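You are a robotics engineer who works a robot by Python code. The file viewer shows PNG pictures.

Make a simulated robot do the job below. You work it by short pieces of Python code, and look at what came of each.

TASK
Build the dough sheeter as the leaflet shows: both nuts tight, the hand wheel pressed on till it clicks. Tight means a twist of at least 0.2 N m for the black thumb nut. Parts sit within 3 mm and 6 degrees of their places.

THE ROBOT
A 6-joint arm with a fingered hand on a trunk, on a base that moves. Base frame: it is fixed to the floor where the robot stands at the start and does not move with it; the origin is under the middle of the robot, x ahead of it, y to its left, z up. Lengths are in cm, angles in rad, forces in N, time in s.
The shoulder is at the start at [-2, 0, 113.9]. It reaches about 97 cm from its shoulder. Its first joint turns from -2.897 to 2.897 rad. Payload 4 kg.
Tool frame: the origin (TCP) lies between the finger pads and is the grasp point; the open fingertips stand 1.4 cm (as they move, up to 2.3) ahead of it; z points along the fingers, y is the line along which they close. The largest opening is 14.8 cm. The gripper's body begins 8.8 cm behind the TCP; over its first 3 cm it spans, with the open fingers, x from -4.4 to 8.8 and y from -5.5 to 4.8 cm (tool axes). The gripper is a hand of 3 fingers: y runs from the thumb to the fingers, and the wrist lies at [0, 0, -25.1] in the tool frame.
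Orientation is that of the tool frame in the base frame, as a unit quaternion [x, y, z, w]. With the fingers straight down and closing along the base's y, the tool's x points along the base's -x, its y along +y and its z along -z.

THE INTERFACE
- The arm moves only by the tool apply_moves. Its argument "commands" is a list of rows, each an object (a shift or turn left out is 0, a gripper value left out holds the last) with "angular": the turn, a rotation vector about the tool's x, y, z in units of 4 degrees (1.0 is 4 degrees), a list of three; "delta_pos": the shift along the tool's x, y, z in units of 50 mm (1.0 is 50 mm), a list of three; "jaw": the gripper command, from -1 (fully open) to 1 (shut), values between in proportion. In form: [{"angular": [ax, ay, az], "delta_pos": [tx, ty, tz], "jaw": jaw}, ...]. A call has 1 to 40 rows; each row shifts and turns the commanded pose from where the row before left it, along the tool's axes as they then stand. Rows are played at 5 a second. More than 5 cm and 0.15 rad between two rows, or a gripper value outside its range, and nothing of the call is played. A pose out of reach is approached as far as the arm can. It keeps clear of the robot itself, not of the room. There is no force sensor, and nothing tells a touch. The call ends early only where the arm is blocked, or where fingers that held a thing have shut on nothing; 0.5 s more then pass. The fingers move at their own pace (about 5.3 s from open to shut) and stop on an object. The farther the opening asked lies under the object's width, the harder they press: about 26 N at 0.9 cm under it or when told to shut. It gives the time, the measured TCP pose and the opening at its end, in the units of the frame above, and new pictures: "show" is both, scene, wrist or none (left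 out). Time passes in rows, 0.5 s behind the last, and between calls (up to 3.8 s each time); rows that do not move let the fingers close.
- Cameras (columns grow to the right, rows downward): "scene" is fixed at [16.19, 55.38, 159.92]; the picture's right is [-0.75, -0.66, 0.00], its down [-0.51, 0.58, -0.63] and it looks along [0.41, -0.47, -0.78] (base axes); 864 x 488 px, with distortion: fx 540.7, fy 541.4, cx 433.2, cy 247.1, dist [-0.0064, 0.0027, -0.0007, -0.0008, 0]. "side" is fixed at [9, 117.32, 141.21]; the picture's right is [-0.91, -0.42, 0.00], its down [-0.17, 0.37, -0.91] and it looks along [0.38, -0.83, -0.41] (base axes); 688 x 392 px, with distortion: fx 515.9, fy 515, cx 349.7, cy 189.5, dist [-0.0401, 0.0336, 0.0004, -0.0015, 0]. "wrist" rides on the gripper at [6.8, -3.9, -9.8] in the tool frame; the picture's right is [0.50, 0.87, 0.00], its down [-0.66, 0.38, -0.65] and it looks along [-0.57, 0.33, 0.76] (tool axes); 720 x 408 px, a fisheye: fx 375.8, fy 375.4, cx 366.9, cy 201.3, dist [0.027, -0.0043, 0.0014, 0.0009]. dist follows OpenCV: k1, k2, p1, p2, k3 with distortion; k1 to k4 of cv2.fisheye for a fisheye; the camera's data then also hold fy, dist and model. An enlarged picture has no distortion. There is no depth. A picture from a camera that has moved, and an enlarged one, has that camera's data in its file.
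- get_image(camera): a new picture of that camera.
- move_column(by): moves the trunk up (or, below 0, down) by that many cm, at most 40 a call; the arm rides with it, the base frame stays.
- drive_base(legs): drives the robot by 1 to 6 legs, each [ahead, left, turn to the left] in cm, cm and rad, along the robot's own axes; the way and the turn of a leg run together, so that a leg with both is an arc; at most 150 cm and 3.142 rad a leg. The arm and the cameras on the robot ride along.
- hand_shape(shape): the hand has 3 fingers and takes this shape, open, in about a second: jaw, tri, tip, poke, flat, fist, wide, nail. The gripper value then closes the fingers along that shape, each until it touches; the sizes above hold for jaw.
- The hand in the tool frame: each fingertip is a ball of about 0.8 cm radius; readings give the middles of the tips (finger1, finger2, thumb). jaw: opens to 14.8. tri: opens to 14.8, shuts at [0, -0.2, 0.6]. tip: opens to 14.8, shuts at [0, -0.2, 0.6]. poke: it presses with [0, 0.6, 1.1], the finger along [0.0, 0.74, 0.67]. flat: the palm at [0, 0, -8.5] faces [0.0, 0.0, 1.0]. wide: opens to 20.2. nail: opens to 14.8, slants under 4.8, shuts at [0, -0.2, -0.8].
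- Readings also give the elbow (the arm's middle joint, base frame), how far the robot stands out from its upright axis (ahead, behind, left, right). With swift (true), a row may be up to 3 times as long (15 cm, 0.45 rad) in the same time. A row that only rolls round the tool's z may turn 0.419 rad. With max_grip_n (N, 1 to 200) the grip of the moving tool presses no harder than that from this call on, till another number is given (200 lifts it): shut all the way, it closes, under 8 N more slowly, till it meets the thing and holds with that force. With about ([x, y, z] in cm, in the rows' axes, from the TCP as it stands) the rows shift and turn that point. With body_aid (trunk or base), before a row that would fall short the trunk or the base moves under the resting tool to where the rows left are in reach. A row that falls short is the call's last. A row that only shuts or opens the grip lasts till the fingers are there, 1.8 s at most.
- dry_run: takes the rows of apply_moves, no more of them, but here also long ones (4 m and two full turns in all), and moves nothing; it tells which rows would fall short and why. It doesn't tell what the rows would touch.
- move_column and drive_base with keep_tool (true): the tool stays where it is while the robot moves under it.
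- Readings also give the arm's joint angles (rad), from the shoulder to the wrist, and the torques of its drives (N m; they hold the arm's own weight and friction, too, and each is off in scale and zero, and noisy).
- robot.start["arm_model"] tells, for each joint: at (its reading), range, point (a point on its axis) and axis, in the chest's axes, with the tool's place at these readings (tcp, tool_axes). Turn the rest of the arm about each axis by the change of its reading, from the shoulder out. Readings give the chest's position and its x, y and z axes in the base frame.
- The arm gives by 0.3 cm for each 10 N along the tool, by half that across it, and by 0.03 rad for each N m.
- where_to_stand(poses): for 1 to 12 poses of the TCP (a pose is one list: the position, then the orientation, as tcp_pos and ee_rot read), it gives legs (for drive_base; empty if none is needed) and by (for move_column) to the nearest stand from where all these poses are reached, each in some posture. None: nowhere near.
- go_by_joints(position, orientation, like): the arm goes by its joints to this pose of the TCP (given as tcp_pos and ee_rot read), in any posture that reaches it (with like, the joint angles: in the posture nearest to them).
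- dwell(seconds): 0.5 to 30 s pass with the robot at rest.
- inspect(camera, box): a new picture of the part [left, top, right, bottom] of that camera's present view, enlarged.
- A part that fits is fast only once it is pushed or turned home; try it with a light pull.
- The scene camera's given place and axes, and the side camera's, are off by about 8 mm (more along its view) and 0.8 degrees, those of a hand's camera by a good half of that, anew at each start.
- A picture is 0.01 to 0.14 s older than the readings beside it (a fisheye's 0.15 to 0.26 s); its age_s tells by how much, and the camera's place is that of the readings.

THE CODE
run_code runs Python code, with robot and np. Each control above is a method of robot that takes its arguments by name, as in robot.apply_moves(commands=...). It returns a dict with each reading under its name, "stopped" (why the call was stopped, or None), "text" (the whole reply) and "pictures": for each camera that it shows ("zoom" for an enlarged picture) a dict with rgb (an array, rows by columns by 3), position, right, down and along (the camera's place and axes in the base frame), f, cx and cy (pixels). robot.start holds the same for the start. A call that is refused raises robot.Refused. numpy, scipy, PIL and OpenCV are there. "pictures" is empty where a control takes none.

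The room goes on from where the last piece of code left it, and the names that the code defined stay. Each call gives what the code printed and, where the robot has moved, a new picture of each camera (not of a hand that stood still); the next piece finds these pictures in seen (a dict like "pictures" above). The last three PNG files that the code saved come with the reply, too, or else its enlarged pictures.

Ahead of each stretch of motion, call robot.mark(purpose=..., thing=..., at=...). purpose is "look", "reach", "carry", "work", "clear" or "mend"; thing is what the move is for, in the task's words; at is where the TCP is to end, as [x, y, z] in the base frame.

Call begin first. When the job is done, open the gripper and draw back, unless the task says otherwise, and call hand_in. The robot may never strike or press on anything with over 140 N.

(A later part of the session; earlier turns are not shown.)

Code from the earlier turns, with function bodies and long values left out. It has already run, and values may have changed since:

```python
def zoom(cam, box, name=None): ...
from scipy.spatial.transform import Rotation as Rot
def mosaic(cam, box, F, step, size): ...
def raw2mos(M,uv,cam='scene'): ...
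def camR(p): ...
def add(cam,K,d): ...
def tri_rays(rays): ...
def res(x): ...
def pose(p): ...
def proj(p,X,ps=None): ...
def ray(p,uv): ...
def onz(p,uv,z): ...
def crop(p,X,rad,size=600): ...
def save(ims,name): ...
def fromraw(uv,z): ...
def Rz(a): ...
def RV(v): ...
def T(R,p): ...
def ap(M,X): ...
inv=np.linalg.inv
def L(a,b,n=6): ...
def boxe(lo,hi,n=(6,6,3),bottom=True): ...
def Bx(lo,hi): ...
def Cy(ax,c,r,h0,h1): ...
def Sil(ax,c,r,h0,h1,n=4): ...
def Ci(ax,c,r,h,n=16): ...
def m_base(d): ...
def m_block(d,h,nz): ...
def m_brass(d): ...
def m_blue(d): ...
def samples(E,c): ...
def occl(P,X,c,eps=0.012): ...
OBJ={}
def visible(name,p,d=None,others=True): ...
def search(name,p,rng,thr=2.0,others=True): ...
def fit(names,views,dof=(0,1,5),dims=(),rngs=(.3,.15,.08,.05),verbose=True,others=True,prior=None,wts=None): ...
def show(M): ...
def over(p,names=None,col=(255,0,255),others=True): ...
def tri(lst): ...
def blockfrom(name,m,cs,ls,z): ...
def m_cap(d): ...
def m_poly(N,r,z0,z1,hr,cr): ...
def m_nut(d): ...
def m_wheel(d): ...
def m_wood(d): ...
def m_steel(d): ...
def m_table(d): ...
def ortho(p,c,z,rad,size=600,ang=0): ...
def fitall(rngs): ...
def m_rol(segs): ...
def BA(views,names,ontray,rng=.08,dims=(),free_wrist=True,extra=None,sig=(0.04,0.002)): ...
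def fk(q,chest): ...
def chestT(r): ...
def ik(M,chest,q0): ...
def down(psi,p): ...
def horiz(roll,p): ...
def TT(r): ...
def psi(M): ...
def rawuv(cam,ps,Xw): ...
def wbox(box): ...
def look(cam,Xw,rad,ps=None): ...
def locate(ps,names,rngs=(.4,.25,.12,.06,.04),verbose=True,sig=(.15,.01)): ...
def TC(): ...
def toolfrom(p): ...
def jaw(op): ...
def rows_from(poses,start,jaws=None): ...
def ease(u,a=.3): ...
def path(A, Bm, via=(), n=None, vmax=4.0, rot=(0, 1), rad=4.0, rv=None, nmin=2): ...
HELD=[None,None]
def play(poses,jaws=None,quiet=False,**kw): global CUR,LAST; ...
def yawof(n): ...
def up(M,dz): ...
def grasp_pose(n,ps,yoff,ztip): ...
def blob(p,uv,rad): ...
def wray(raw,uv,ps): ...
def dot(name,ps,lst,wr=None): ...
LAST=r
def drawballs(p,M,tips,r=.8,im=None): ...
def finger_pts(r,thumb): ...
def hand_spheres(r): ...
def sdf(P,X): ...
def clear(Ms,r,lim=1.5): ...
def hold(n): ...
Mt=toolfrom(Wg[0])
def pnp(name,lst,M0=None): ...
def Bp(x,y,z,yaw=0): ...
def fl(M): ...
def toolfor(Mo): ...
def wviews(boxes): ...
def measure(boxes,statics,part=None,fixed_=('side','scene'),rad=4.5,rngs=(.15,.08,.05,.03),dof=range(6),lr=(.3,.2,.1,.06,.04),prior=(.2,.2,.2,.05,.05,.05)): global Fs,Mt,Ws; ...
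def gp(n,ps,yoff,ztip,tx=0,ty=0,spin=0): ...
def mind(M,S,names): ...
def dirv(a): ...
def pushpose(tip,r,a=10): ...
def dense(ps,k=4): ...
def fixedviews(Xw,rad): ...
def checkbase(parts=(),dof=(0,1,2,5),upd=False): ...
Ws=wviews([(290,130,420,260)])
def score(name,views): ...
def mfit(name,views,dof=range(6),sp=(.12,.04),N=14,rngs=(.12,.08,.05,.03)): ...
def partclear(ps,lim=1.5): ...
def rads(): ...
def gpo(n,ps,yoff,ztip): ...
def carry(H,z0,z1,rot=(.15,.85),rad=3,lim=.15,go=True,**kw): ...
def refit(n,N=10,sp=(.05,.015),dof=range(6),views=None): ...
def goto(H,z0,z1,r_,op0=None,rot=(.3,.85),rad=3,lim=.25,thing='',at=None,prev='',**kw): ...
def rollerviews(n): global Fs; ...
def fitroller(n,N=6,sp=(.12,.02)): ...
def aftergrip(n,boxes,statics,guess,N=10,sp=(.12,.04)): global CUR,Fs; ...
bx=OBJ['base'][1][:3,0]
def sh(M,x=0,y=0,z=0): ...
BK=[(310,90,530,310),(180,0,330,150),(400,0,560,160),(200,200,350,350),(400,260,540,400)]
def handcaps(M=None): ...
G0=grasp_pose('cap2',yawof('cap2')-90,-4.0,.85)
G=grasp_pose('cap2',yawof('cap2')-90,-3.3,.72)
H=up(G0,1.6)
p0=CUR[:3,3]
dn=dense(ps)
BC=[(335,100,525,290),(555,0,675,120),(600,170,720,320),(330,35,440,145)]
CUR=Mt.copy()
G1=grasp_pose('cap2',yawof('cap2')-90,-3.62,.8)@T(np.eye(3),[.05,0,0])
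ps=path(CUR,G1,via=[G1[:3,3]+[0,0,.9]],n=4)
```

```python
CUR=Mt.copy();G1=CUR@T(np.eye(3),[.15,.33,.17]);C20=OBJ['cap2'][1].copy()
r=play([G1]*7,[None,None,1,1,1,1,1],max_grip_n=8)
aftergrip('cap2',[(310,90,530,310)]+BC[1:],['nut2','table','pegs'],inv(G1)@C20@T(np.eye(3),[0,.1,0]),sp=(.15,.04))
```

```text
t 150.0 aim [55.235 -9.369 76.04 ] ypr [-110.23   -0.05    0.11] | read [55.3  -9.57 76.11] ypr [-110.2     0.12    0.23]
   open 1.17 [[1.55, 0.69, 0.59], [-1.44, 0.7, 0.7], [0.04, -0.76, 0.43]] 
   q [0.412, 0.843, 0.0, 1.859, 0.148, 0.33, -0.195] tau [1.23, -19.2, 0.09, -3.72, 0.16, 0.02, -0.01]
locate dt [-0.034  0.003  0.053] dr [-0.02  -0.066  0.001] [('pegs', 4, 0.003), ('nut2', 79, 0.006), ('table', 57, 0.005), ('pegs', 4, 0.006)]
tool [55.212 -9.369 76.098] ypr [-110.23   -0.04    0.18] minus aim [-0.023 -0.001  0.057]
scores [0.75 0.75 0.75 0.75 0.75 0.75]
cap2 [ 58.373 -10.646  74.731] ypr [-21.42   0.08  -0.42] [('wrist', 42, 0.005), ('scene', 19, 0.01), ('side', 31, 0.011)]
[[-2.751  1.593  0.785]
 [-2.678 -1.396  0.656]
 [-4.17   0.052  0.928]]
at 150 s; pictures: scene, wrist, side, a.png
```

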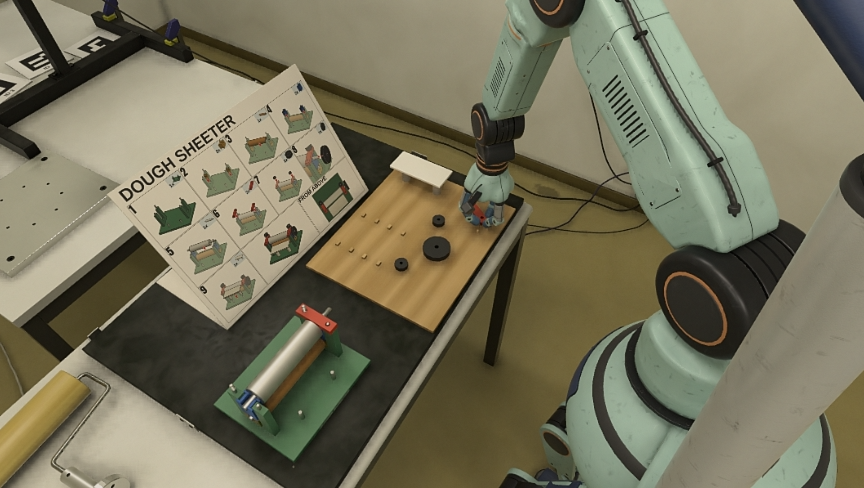

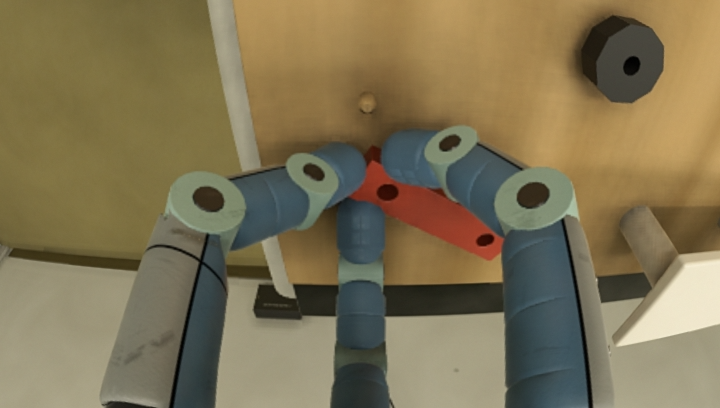

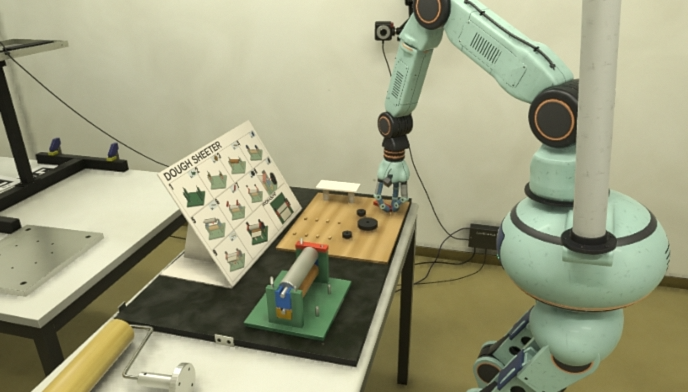

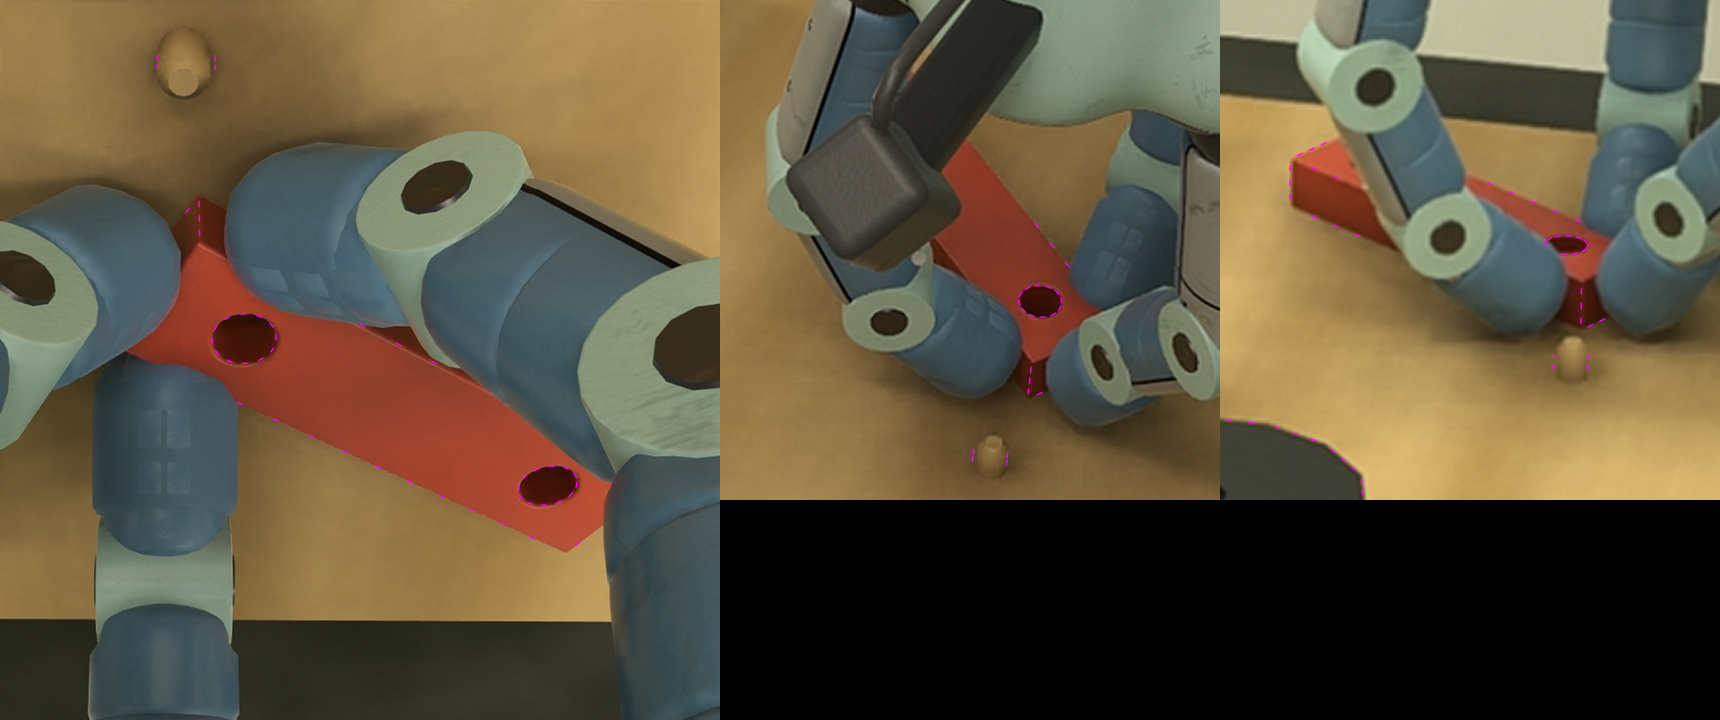

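```python
E=toolfor(Bp(0,8,8.3))
robot.mark(purpose='carry',thing='second red cap',at=fl(E))
U=up(CUR,2.2);r=play(path(CUR,U,n=4)+[U,U])
measure([(310,90,530,310)]+BC[1:],['nut2','table','pegs'],'cap2',rngs=(.3,.2,.1,.05,.03),prior=(.3,.3,.3,.1,.1,.1))
```

```text
t 151.3 aim [55.212 -9.369 78.298] ypr [-110.23   -0.04    0.18] | read [55.25 -9.54 78.14] ypr [-110.2     0.19    0.13]
   open 1.17 [[1.42, 0.83, 0.6], [-1.45, 0.8, 0.5], [0.04, -0.76, 0.43]] 
   q [0.412, 0.792, 0.0, 1.878, 0.136, 0.363, -0.183] tau [1.29, -19.73, -0.24, -5.12, 0.1, 0.03, 0.0]
locate dt [ 0.062  0.124 -0.059] dr [-0.043  0.065 -0.032] [('nut2', 82, 0.003), ('table', 76, 0.007), ('pegs', 4, 0.019)]
tool [55.259 -9.253 78.243] ypr [-110.26   -0.1     0.14] minus aim [ 0.047  0.116 -0.055]
cap2 [ 58.533 -10.335  76.8  ] ypr [-17.81   0.52   3.78] [('wrist', 28, 0.017), ('side', 28, 0.021), ('scene', 20, 0.023)]
in base frame [ -6.93  -49.503   1.711] ypr [-26.68   0.52   3.78]
slip [ 0.035  0.227 -0.071] ypr [3.65 0.36 4.26]
at 151 s; pictures: scene, wrist, side, a.png
```

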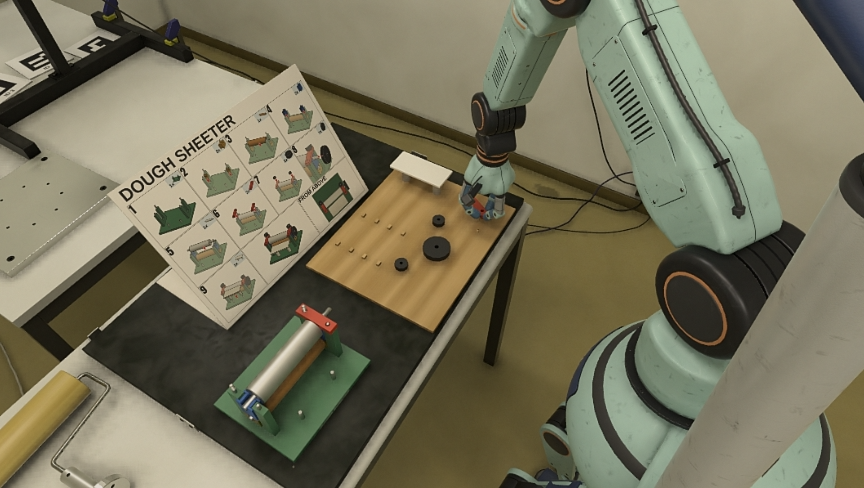

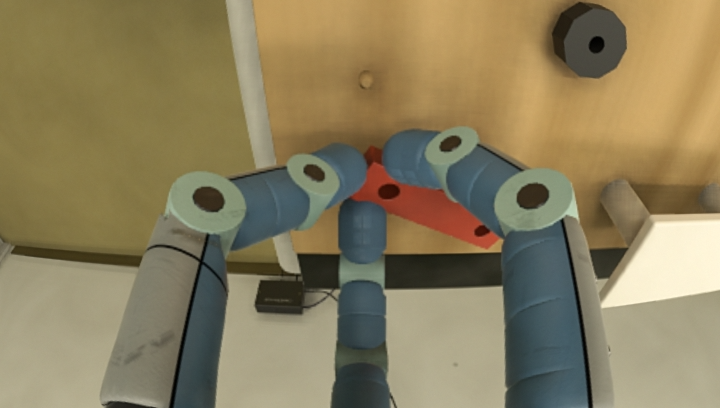

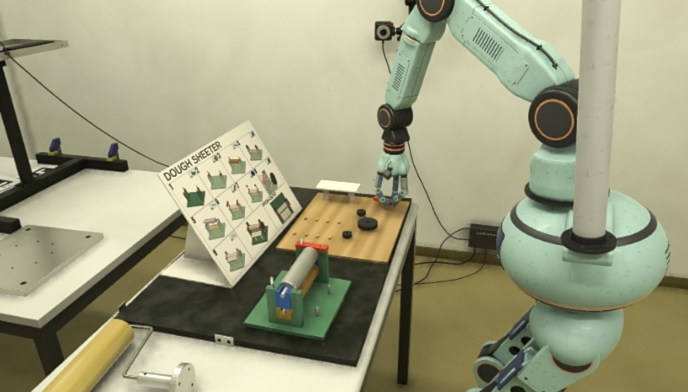

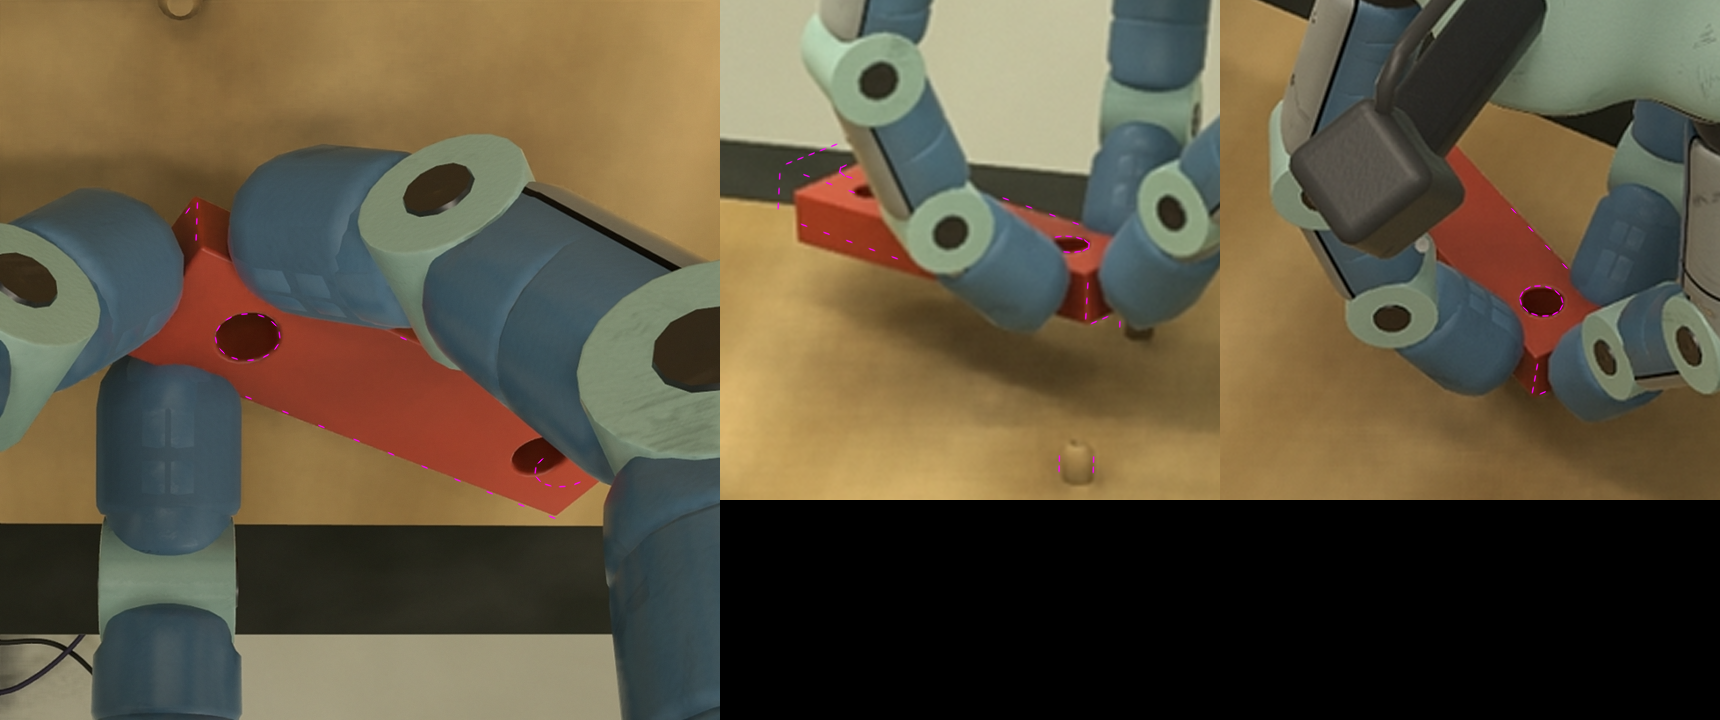

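```python
OBJ['cap2'][1]=T(Rot.from_euler('ZYX',[-21,5.5,0],degrees=True).as_matrix(),[58.4,-10.5,76.62])
refit('cap2',N=8,sp=(.08,.02));print(ap(inv(OBJ['cap2'][1])@Mt,LAST['fingertips']))
CUR=Mt.copy();H=toolfor(Bp(0,8,11.6))
r=carry(H,89,91,rot=(.15,.8),rad=2.5,vmax=3.5)
BK2=[(310,90,530,310),(180,0,340,160),(330,0,490,160),(200,200,350,350),(380,220,540,380)]
measure(BK2,['base','steel','cap1','blue1','brass2'],'cap2')
save([over(p) for p in Ws[2:]],'b.png')
```

```text
scores [0.78 0.78 0.78 0.78 0.77 0.77]
cap2 [ 58.346 -10.5    76.566] ypr [-21.37   6.07  -0.26] [('wrist', 34, 0.007), ('side', 37, 0.008), ('scene', 19, 0.006)]
in base [ -7.141 -49.637   1.477] ypr [-30.25   6.07  -0.26]
[[-2.625  1.467  0.81 ]
 [-2.61  -1.403  0.904]
 [-4.197  0.057  0.806]]
28 hand {} part {'base': (1.25, 105, 106)}
t 157.4 aim [53.059 47.04  88.005] ypr [-80.03   0.04   6.21] | read [53.3  46.55 88.11] ypr [-80.15   0.29   6.05]
   open 1.09 [[1.42, 0.83, 0.6], [-1.45, 0.8, 0.5], [0.04, -0.76, 0.43]] 
   q [-0.75, 0.686, 0.0, 1.712, -0.244, 0.579, 0.771] tau [-0.82, -20.05, 0.08, -6.84, 0.1, -0.24, -0.02]
locate dt [ 0.067 -0.329  0.159] dr [ 0.205  0.177 -0.142] [('base', 31, 0.006), ('steel', 23, 0.027), ('cap1', 4, 0.019), ('blue1', 33, 0.007), ('brass2', 14, 0.005), ('base', 22, 0.014), ('base', 55, 0.011), ('steel', 17, 0.018), ('blue1', 37, 0.008), ('brass2', 44, 0.009), ('base', 9, 0.004), ('steel', 14, 0.005), ('cap1', 57, 0.008)]
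tool [53.082 46.729 88.124] ypr [-80.17   0.27   6.07] minus aim [ 0.024 -0.311  0.119]
cap2 [56.484 47.3   86.936] ypr [ 9.13 -1.25  1.24] [('wrist', 35, 0.007), ('wrist', 3, 0.009), ('wrist', 17, 0.004), ('side', 47, 0.01), ('scene', 3, 0.001)]
in base frame [-0.063  7.759 11.847] ypr [ 0.25 -1.25  1.24]
slip [-0.036  0.073  0.136] ypr [ 0.4  -1.39  1.01]
at 157 s; pictures: scene, wrist, side, a.png
```

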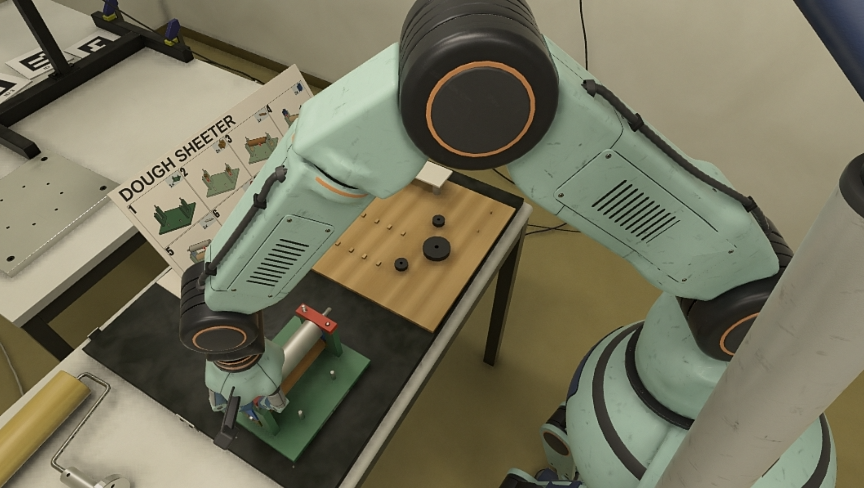

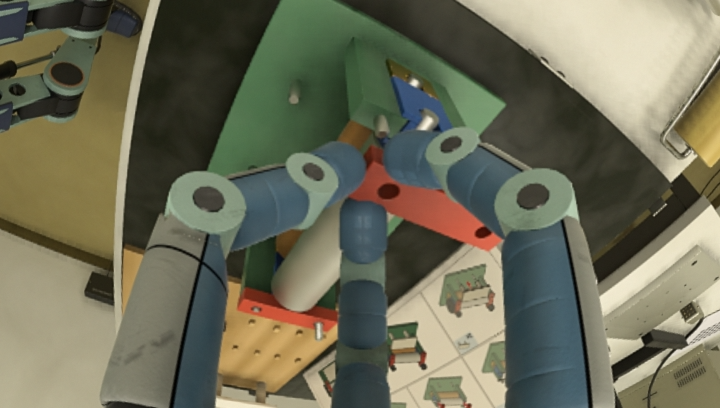

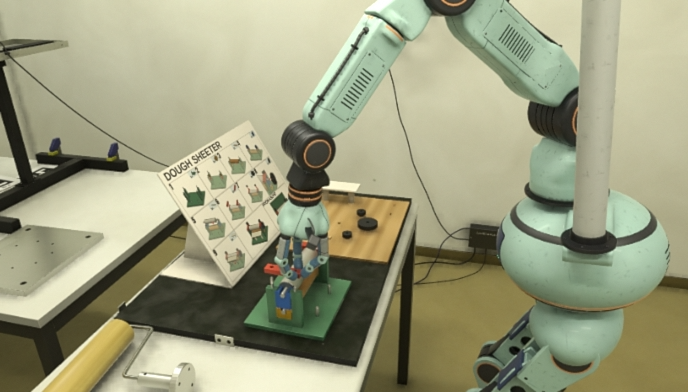

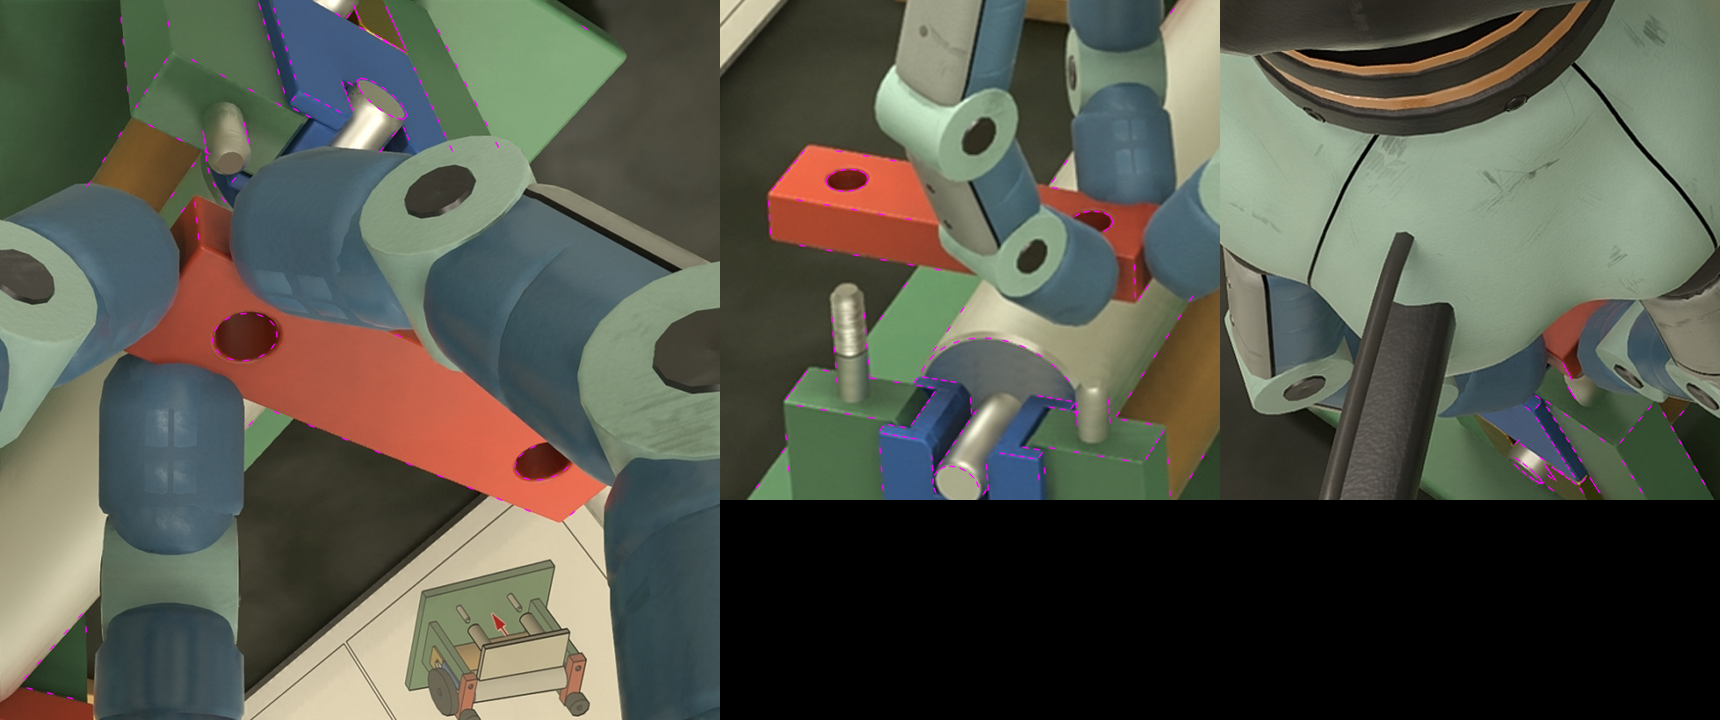

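```python
CUR=Mt.copy();H=toolfor(Bp(-.02,8.0,10.72)@T(RV(np.radians([.7,-.3,0])),[0,0,0]))
r=play(path(CUR,H,n=3)+[H,H])
measure(BK2,['base','steel','cap1','blue1','brass2'],'cap2',rngs=(.1,.05,.03))
refit('cap2',N=8)
```

```text
t 158.6 aim [53.104 47.005 87.054] ypr [-80.43  -0.26   5.12] | read [53.21 46.89 87.13] ypr [-80.27  -0.26   5.02]
   open 1.09 [[1.42, 0.83, 0.6], [-1.45, 0.8, 0.5], [0.04, -0.76, 0.43]] 
   q [-0.752, 0.719, 0.0, 1.682, -0.236, 0.595, 0.766] tau [-1.34, -20.12, 0.0, -6.66, -0.01, -0.22, 0.06]
locate dt [-0.086  0.001 -0.066] dr [-0.159  0.072  0.232] [('base', 29, 0.007), ('steel', 16, 0.014), ('blue1', 26, 0.006), ('brass2', 29, 0.011), ('base', 21, 0.02), ('base', 46, 0.008), ('steel', 7, 0.015), ('blue1', 26, 0.007), ('brass2', 43, 0.012), ('base', 14, 0.008), ('steel', 16, 0.01), ('cap1', 55, 0.01), ('steel', 3, 0.008)]
tool [53.03  47.003 86.998] ypr [-80.2   -0.4    5.02] minus aim [-0.073 -0.001 -0.056]
cap2 [56.405 47.57  85.764] ypr [ 9.09 -0.15  1.18] [('wrist', 35, 0.006), ('wrist', 3, 0.009), ('wrist', 17, 0.005), ('side', 48, 0.02), ('scene', 3, 0.007)]
in base frame [-0.099  8.037 10.675] ypr [ 0.22 -0.15  1.18]
slip [-0.005  0.017  0.017] ypr [-0.01  0.06  0.62]
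scores [0.73 0.73 0.73 0.73 0.73 0.73]
cap2 [56.385 47.62  85.832] ypr [ 9.22 -0.44 -0.3 ] [('wrist', 33, 0.006), ('side', 50, 0.007), ('scene', 4, 0.024)]
in base [-0.112  8.09  10.743] ypr [ 0.34 -0.44 -0.3 ]
at 159 s; pictures: scene, wrist, side, a.png
```

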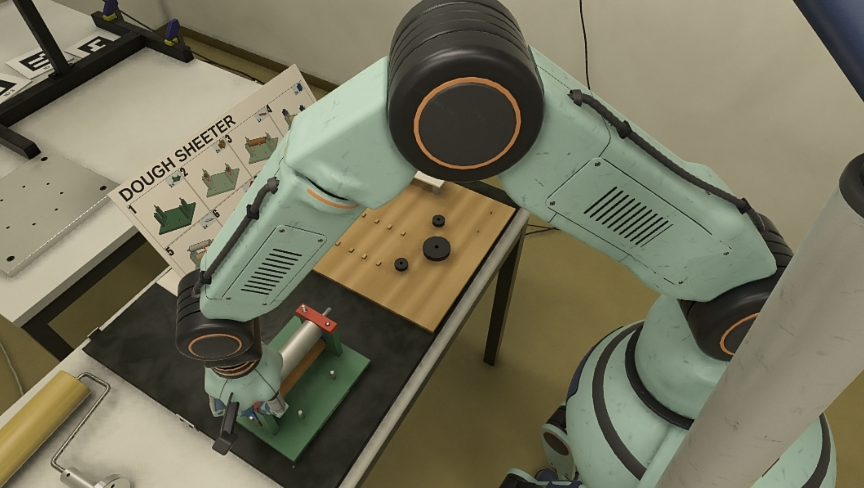

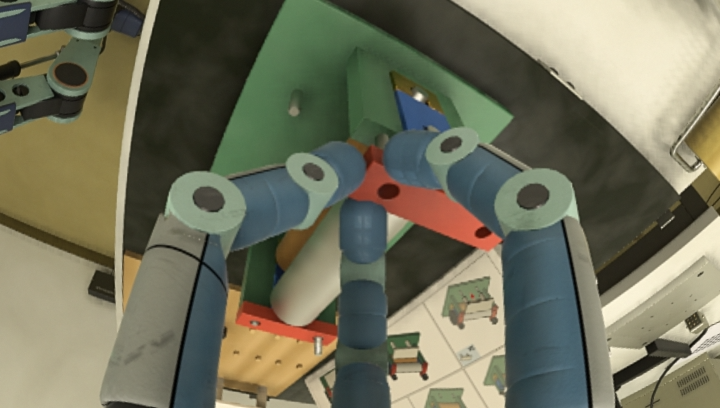

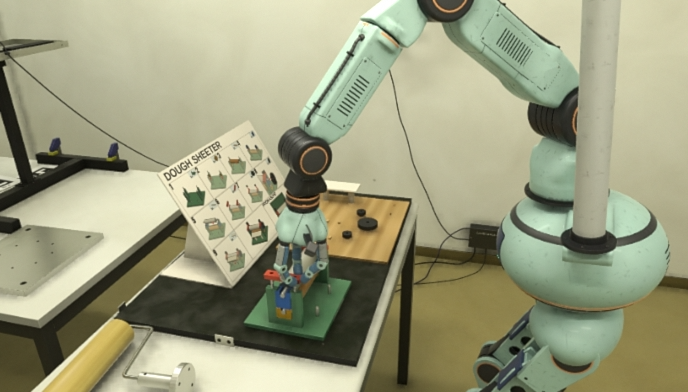

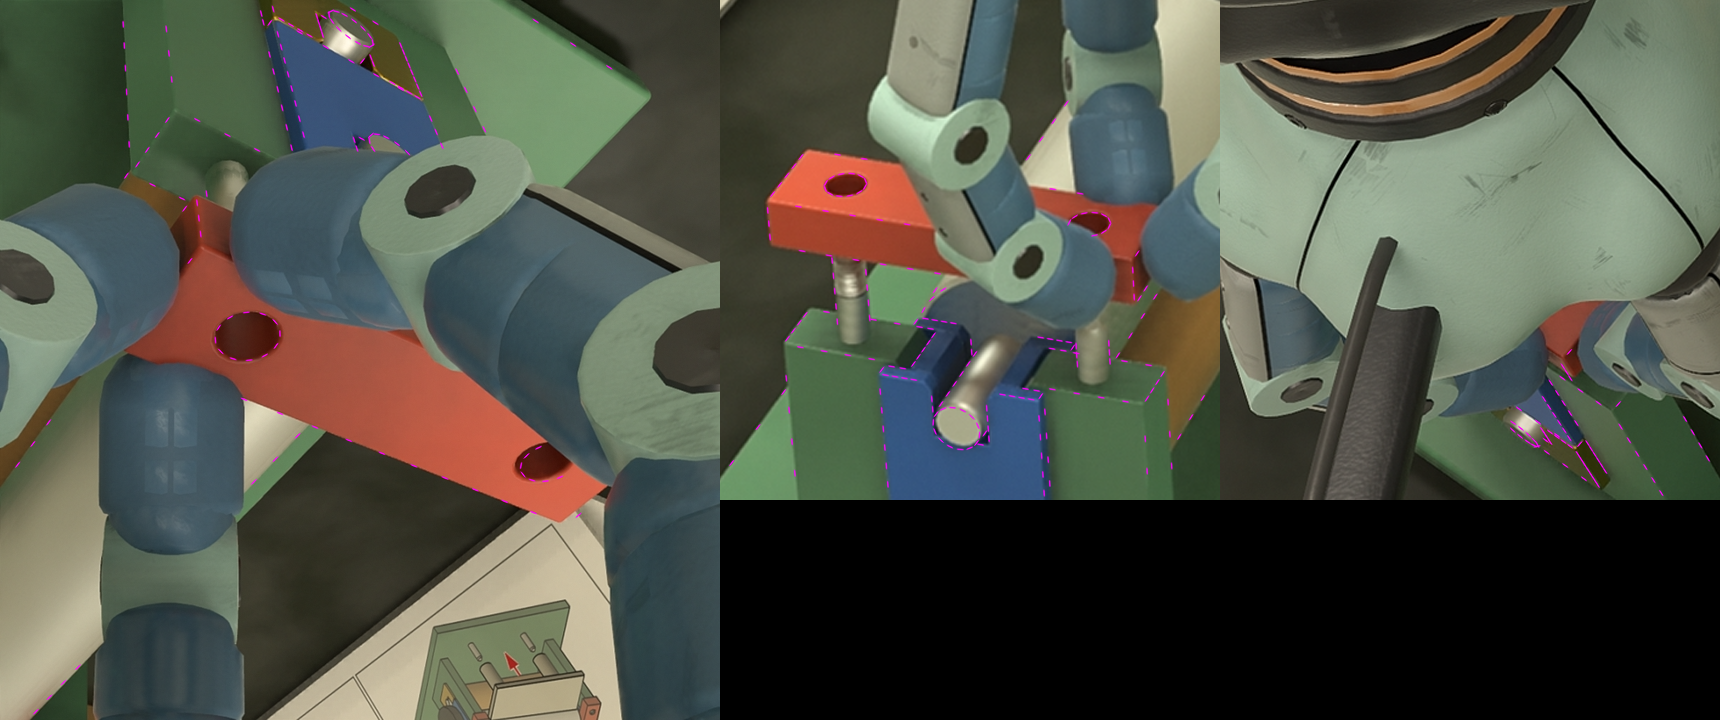

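```python
CUR=Mt.copy()
r=play([sh(CUR,.08,-.04,-d) for d in (.06,.22,.42,.66,.92,1.08,1.08,1.08)])
measure(BK2,['base','steel','cap1','blue1','brass2'],'cap2',rngs=(.1,.05,.03))
```

```text
t 160.3 aim [53.115 46.976 85.918] ypr [-80.2   -0.4    5.02] | read [53.27 46.88 85.91] ypr [-80.27  -0.26   5.02]
   open 1.09 [[1.42, 0.83, 0.6], [-1.45, 0.8, 0.5], [0.04, -0.76, 0.43]] 
   q [-0.75, 0.742, 0.0, 1.676, -0.241, 0.579, 0.77] tau [-1.18, -21.22, 0.03, -6.26, 0.09, -0.19, 0.03]
locate dt [ 0.053  0.093 -0.123] dr [-0.227 -0.069  0.029] [('base', 24, 0.003), ('steel', 9, 0.028), ('blue1', 15, 0.009), ('brass2', 37, 0.012), ('base', 21, 0.014), ('base', 38, 0.005), ('blue1', 15, 0.01), ('brass2', 43, 0.01), ('base', 23, 0.012), ('steel', 19, 0.023), ('cap1', 64, 0.012), ('steel', 4, 0.018)]
tool [53.183 47.035 85.827] ypr [-80.17  -0.64   5.05] minus aim [ 0.068  0.059 -0.091]
cap2 [56.478 47.74  84.782] ypr [ 9.86 -1.13  0.11] [('wrist', 31, 0.007), ('wrist', 4, 0.015), ('wrist', 12, 0.005), ('side', 49, 0.01), ('scene', 4, 0.061)]
in base frame [-0.001  8.194  9.693] ypr [ 0.98 -1.13  0.11]
slip [-0.044  0.099  0.121] ypr [ 0.6  -0.66  0.65]
at 160 s; pictures: scene, wrist, side, a.png
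```

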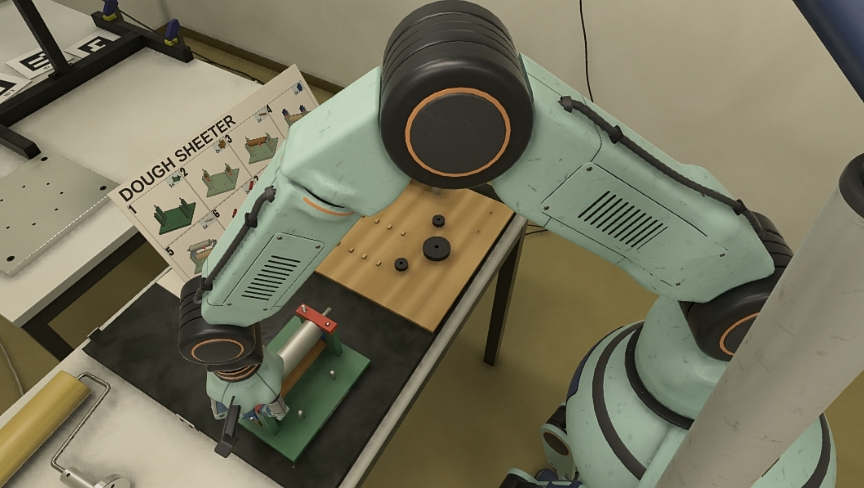

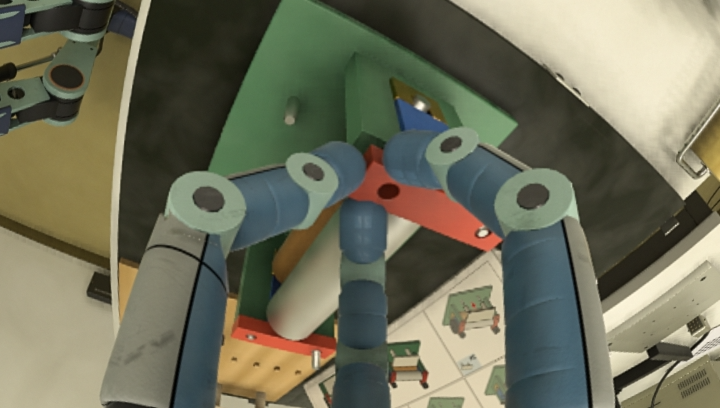

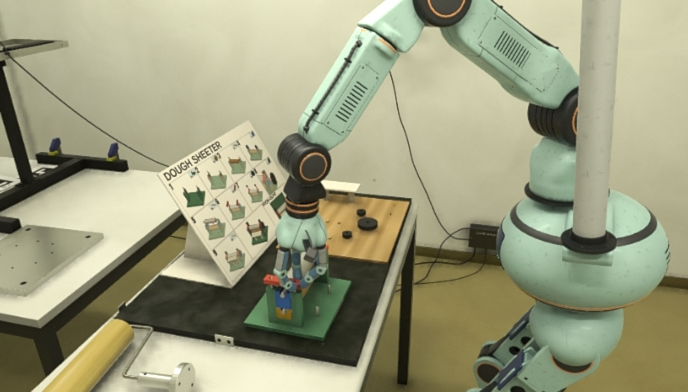

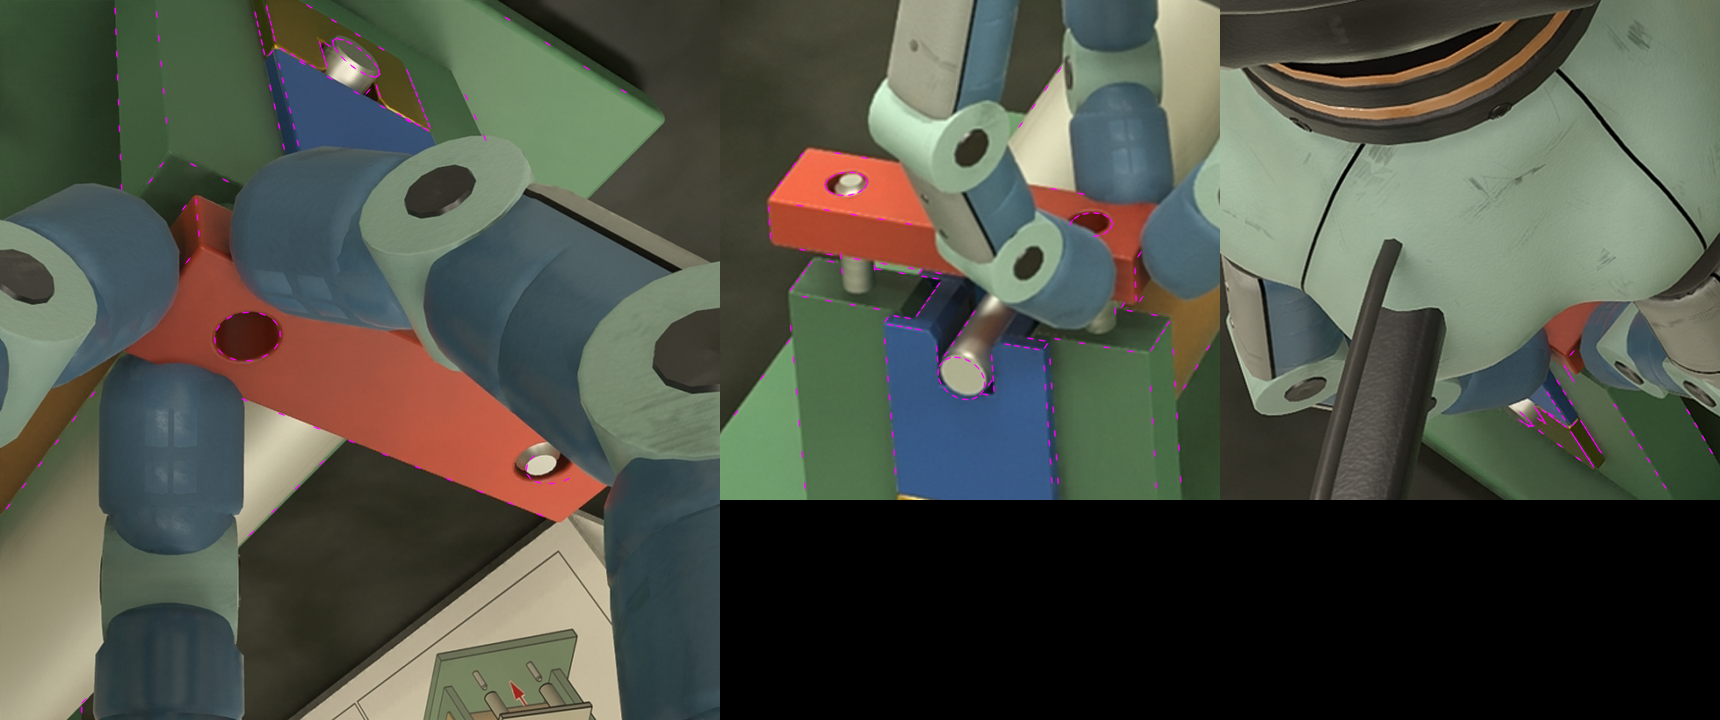

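```python
CUR=Mt.copy();HELD[1]=inv(Mt)@Bp(.04,8.04,9.52,.3)
r=play([sh(CUR,-.04,-.03,-d) for d in (.08,.25,.45,.7,1.0,1.19,1.19,1.19)])
measure(BK2,['base','steel','cap1','blue1','brass2'],'cap2',rngs=(.08,.05,.03),prior=(.05,.05,.05,.02,.02,.02))
```

```text
t 162.0 aim [53.148 46.999 84.637] ypr [-80.17  -0.64   5.05] | read [53.36 46.84 84.84] ypr [-80.27  -0.26   5.02]
   open 1.09 [[1.42, 0.83, 0.6], [-1.45, 0.8, 0.5], [-0.04, -0.92, 0.44]] 
   q [-0.749, 0.764, 0.0, 1.672, -0.25, 0.56, 0.777] tau [-1.19, -21.12, -0.06, -6.66, 0.08, -0.21, 0.05]
locate dt [0.089 0.001 0.159] dr [ 0.18   0.183 -0.045] [('base', 23, 0.003), ('steel', 16, 0.014), ('blue1', 8, 0.004), ('brass2', 36, 0.012), ('base', 20, 0.015), ('base', 32, 0.005), ('blue1', 8, 0.004), ('brass2', 36, 0.013), ('base', 24, 0.007), ('steel', 19, 0.007), ('cap1', 38, 0.013), ('base', 3, 0.0), ('steel', 10, 0.012)]
tool [53.202 47.024 84.758] ypr [-80.21  -0.43   4.9 ] minus aim [0.054 0.026 0.121]
cap2 [56.572 47.596 83.524] ypr [ 9.28 -0.34  0.65] [('wrist', 34, 0.007), ('wrist', 4, 0.009), ('wrist', 13, 0.006), ('side', 46, 0.01), ('scene', 5, 0.011)]
in base frame [0.069 8.037 8.435] ypr [ 0.41 -0.34  0.65]
slip [ 0.015  0.008 -0.007] ypr [ 0.15 -0.49  0.44]
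at 162 s; pictures: scene, wrist, side, a.png
```

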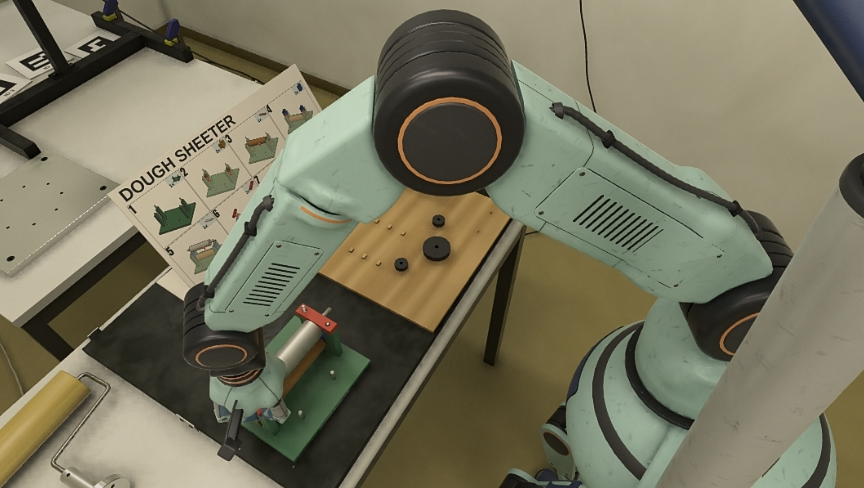

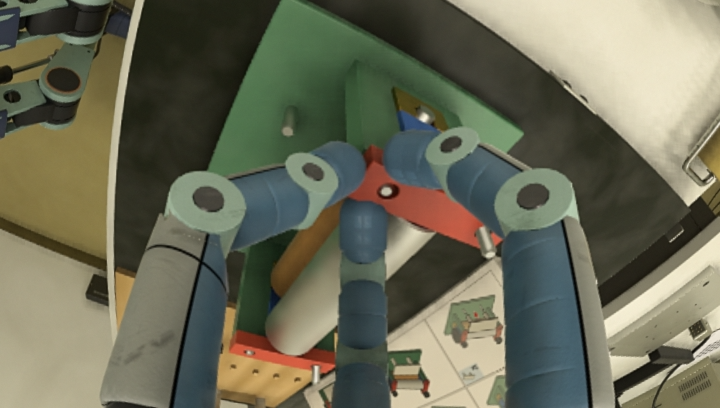

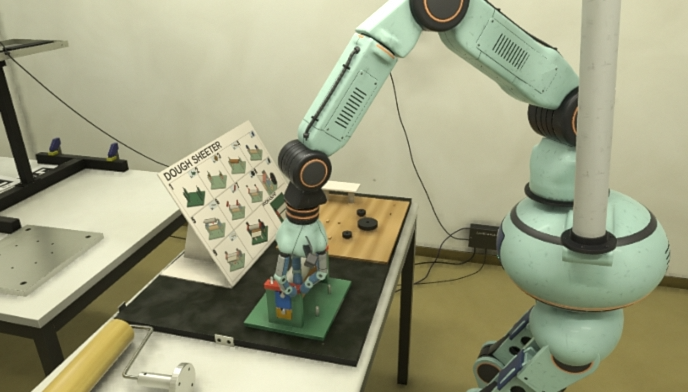

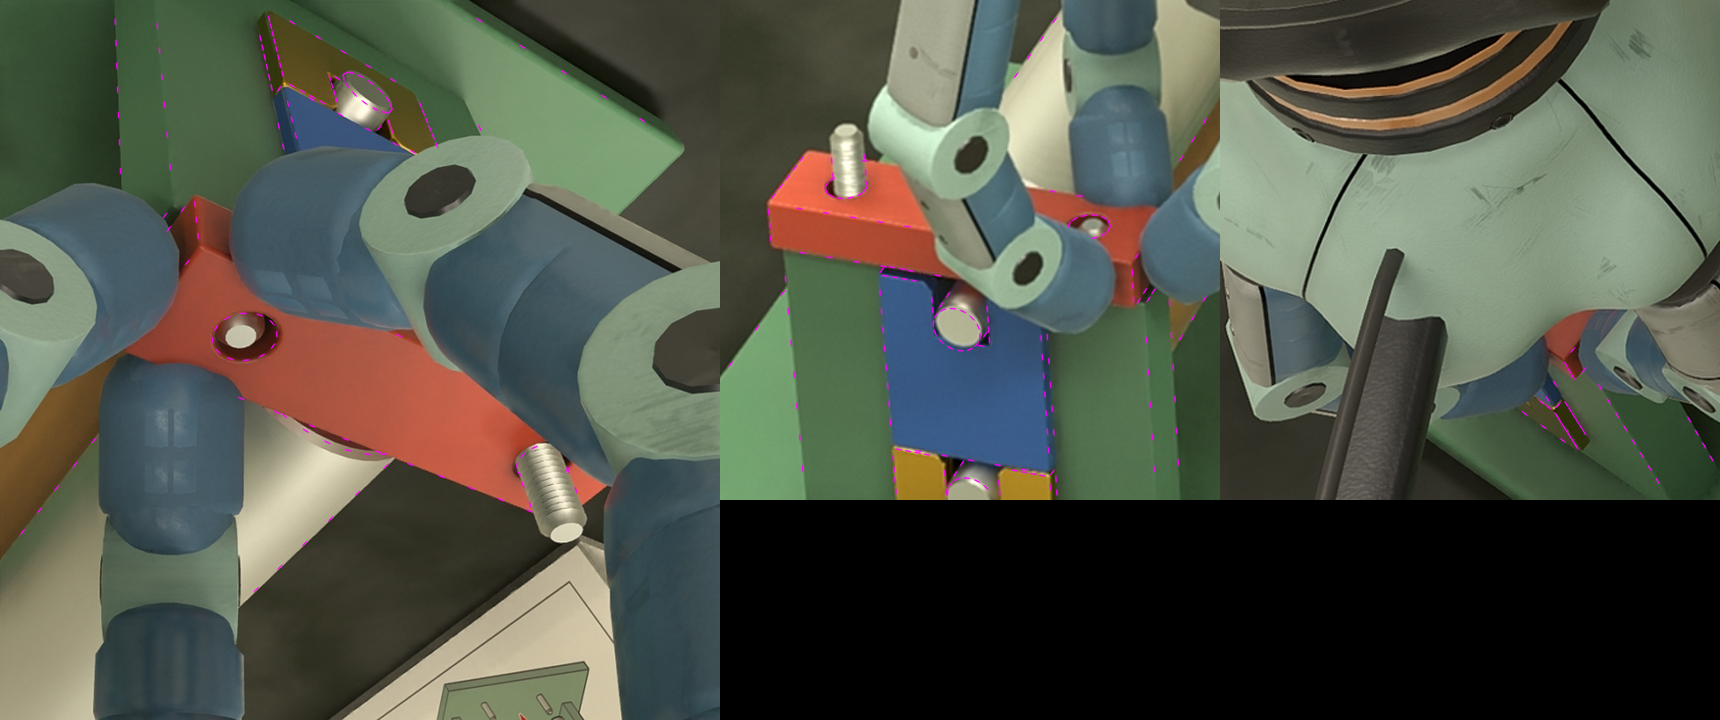

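```python
CUR=Mt.copy();E=sh(CUR,-.03,0,-.11);HELD[:]=[None,None];OBJ['cap2'][1]=Bp(.03,8.02,8.32,.3)
G=grasp_pose('nut1',yawof('nut1')+90,0,.95);H=up(G,1.9);print(clear(G,2.6))
p0=E[:3,3]
ps=path(E,H,via=[p0-.3*bx+[0,0,.7],p0-.4*bx+[0,0,6],[*H[:2,3],88]],rot=(.15,.92),rad=2.5)
dn=dense(ps);print(len(ps),clear(dn[8:],2.6),clear(E,2.15))
assert min(v[0] for v in clear(dn[8:],2.6).values())>.25
play([E],quiet=True)
robot.mark(purpose='clear',thing='second red cap',at=fl(up(CUR,4)));play([CUR],jaw(2.7),quiet=True)
robot.mark(purpose='reach',thing='black thumb nut',at=fl(G))
r=play(ps+[H,H],[None]*3+[jaw(3.6)]*(len(ps)-1))
```

```text
{'nut1': (0.49, 'th')}
24 {'base': (1.27, 'f2'), 'cap2': (0.78, 'f1'), 'nut1': (1.07, 'f2'), 'steel': (0.92, 'f2')} {'base': (0.66, 'f1'), 'blue1': (0.54, 'f2'), 'cap2': (0.15, 'f1'), 'steel': (0.14, 'f2')}
t 168.9 aim [60.543 10.322 78.176] ypr [44.89  0.    0.  ] | read [60.76 10.07 78.09] ypr [44.77 -0.11 -0.04]
   open 3.63 [[2.2, 1.34, 0.61], [-2.24, 1.34, 0.63], [-0.03, -2.64, 0.56]] 
   q [-0.003, 0.799, 0.0, 1.833, 0.005, 0.391, -2.353] tau [0.66, -20.76, 0.19, -4.38, 0.09, -0.18, 0.02]
at 169 s; pictures: scene, wrist, side
```

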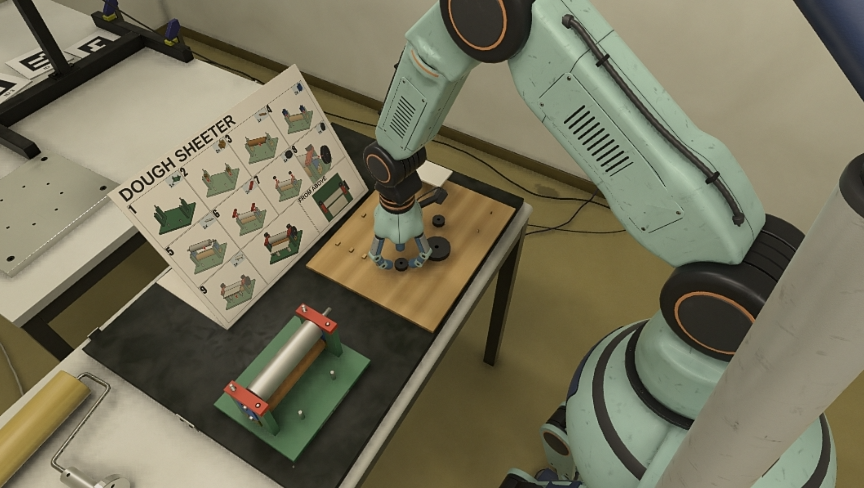

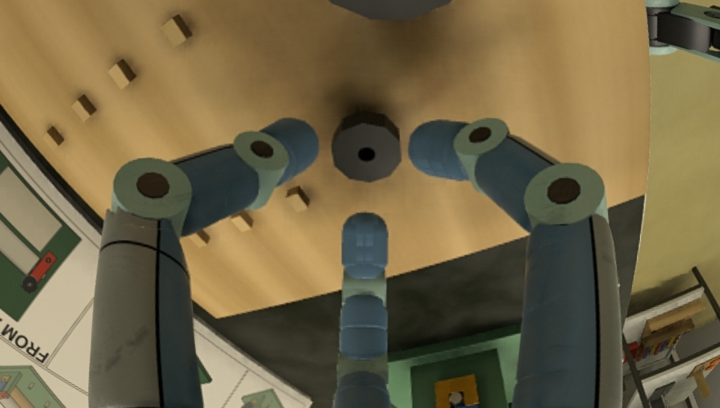

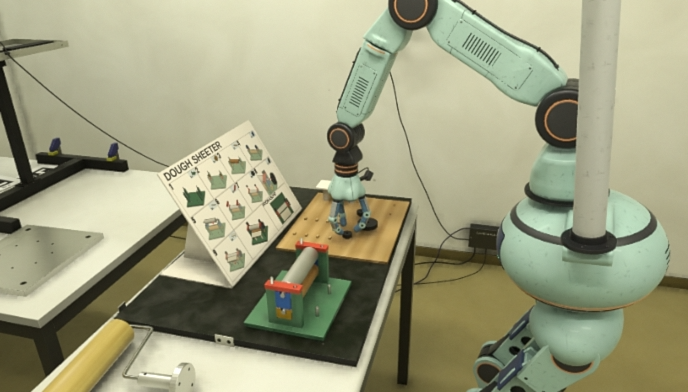

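```python
import inspect as _i
vs=checkbase(['cap1','cap2'])
save([over(crop(p,Bp(0,y,7)[:3,3],6,600)) for p,y in zip(vs,[-8,-8,8,8])],'b.png')
measure([(305,85,430,210),(320,0,460,110),(385,298,530,408)],['nut1','wheel','base'])
print(psi(G),psi(CUR))
```

```text
base [57.753 39.641 75.089] ypr [8.92 0.   0.  ] [('scene', 48, 0.012), ('side', 61, 0.008), ('scene', 67, 0.01), ('side', 100, 0.011)]
base moved [ 0.009 -0.005  0.   ] ypr [0.05 0.   0.  ]
cap1 [58.979 31.752 83.425] ypr [8.31 0.   0.  ] [('scene', 76, 0.005), ('side', 70, 0.006)]
   cap1 in base [-0.012 -7.983  8.336] ypr [-0.61  0.    0.  ]
cap2 [56.535 47.503 83.43 ] ypr [8.86 0.   0.  ] [('side', 75, 0.011), ('scene', 80, 0.011), ('side', 80, 0.011)]
   cap2 in base [0.016 7.955 8.34 ] ypr [-0.06  0.    0.  ]
locate dt [ 0.005 -0.015 -0.065] dr [ 0.049 -0.413 -0.064] [('nut1', 80, 0.002), ('nut1', 8, 0.003), ('wheel', 11, 0.004), ('base', 20, 0.005)]
tool [60.626 10.312 78.134] ypr [44.83 -0.33 -0.26] minus aim [ 0.083 -0.01  -0.042]
[60.543 10.322 76.276] ypr [44.89  0.    0.  ] [60.543 10.322 78.176] ypr [44.89  0.    0.  ]
at 169 s; pictures: a.png
```

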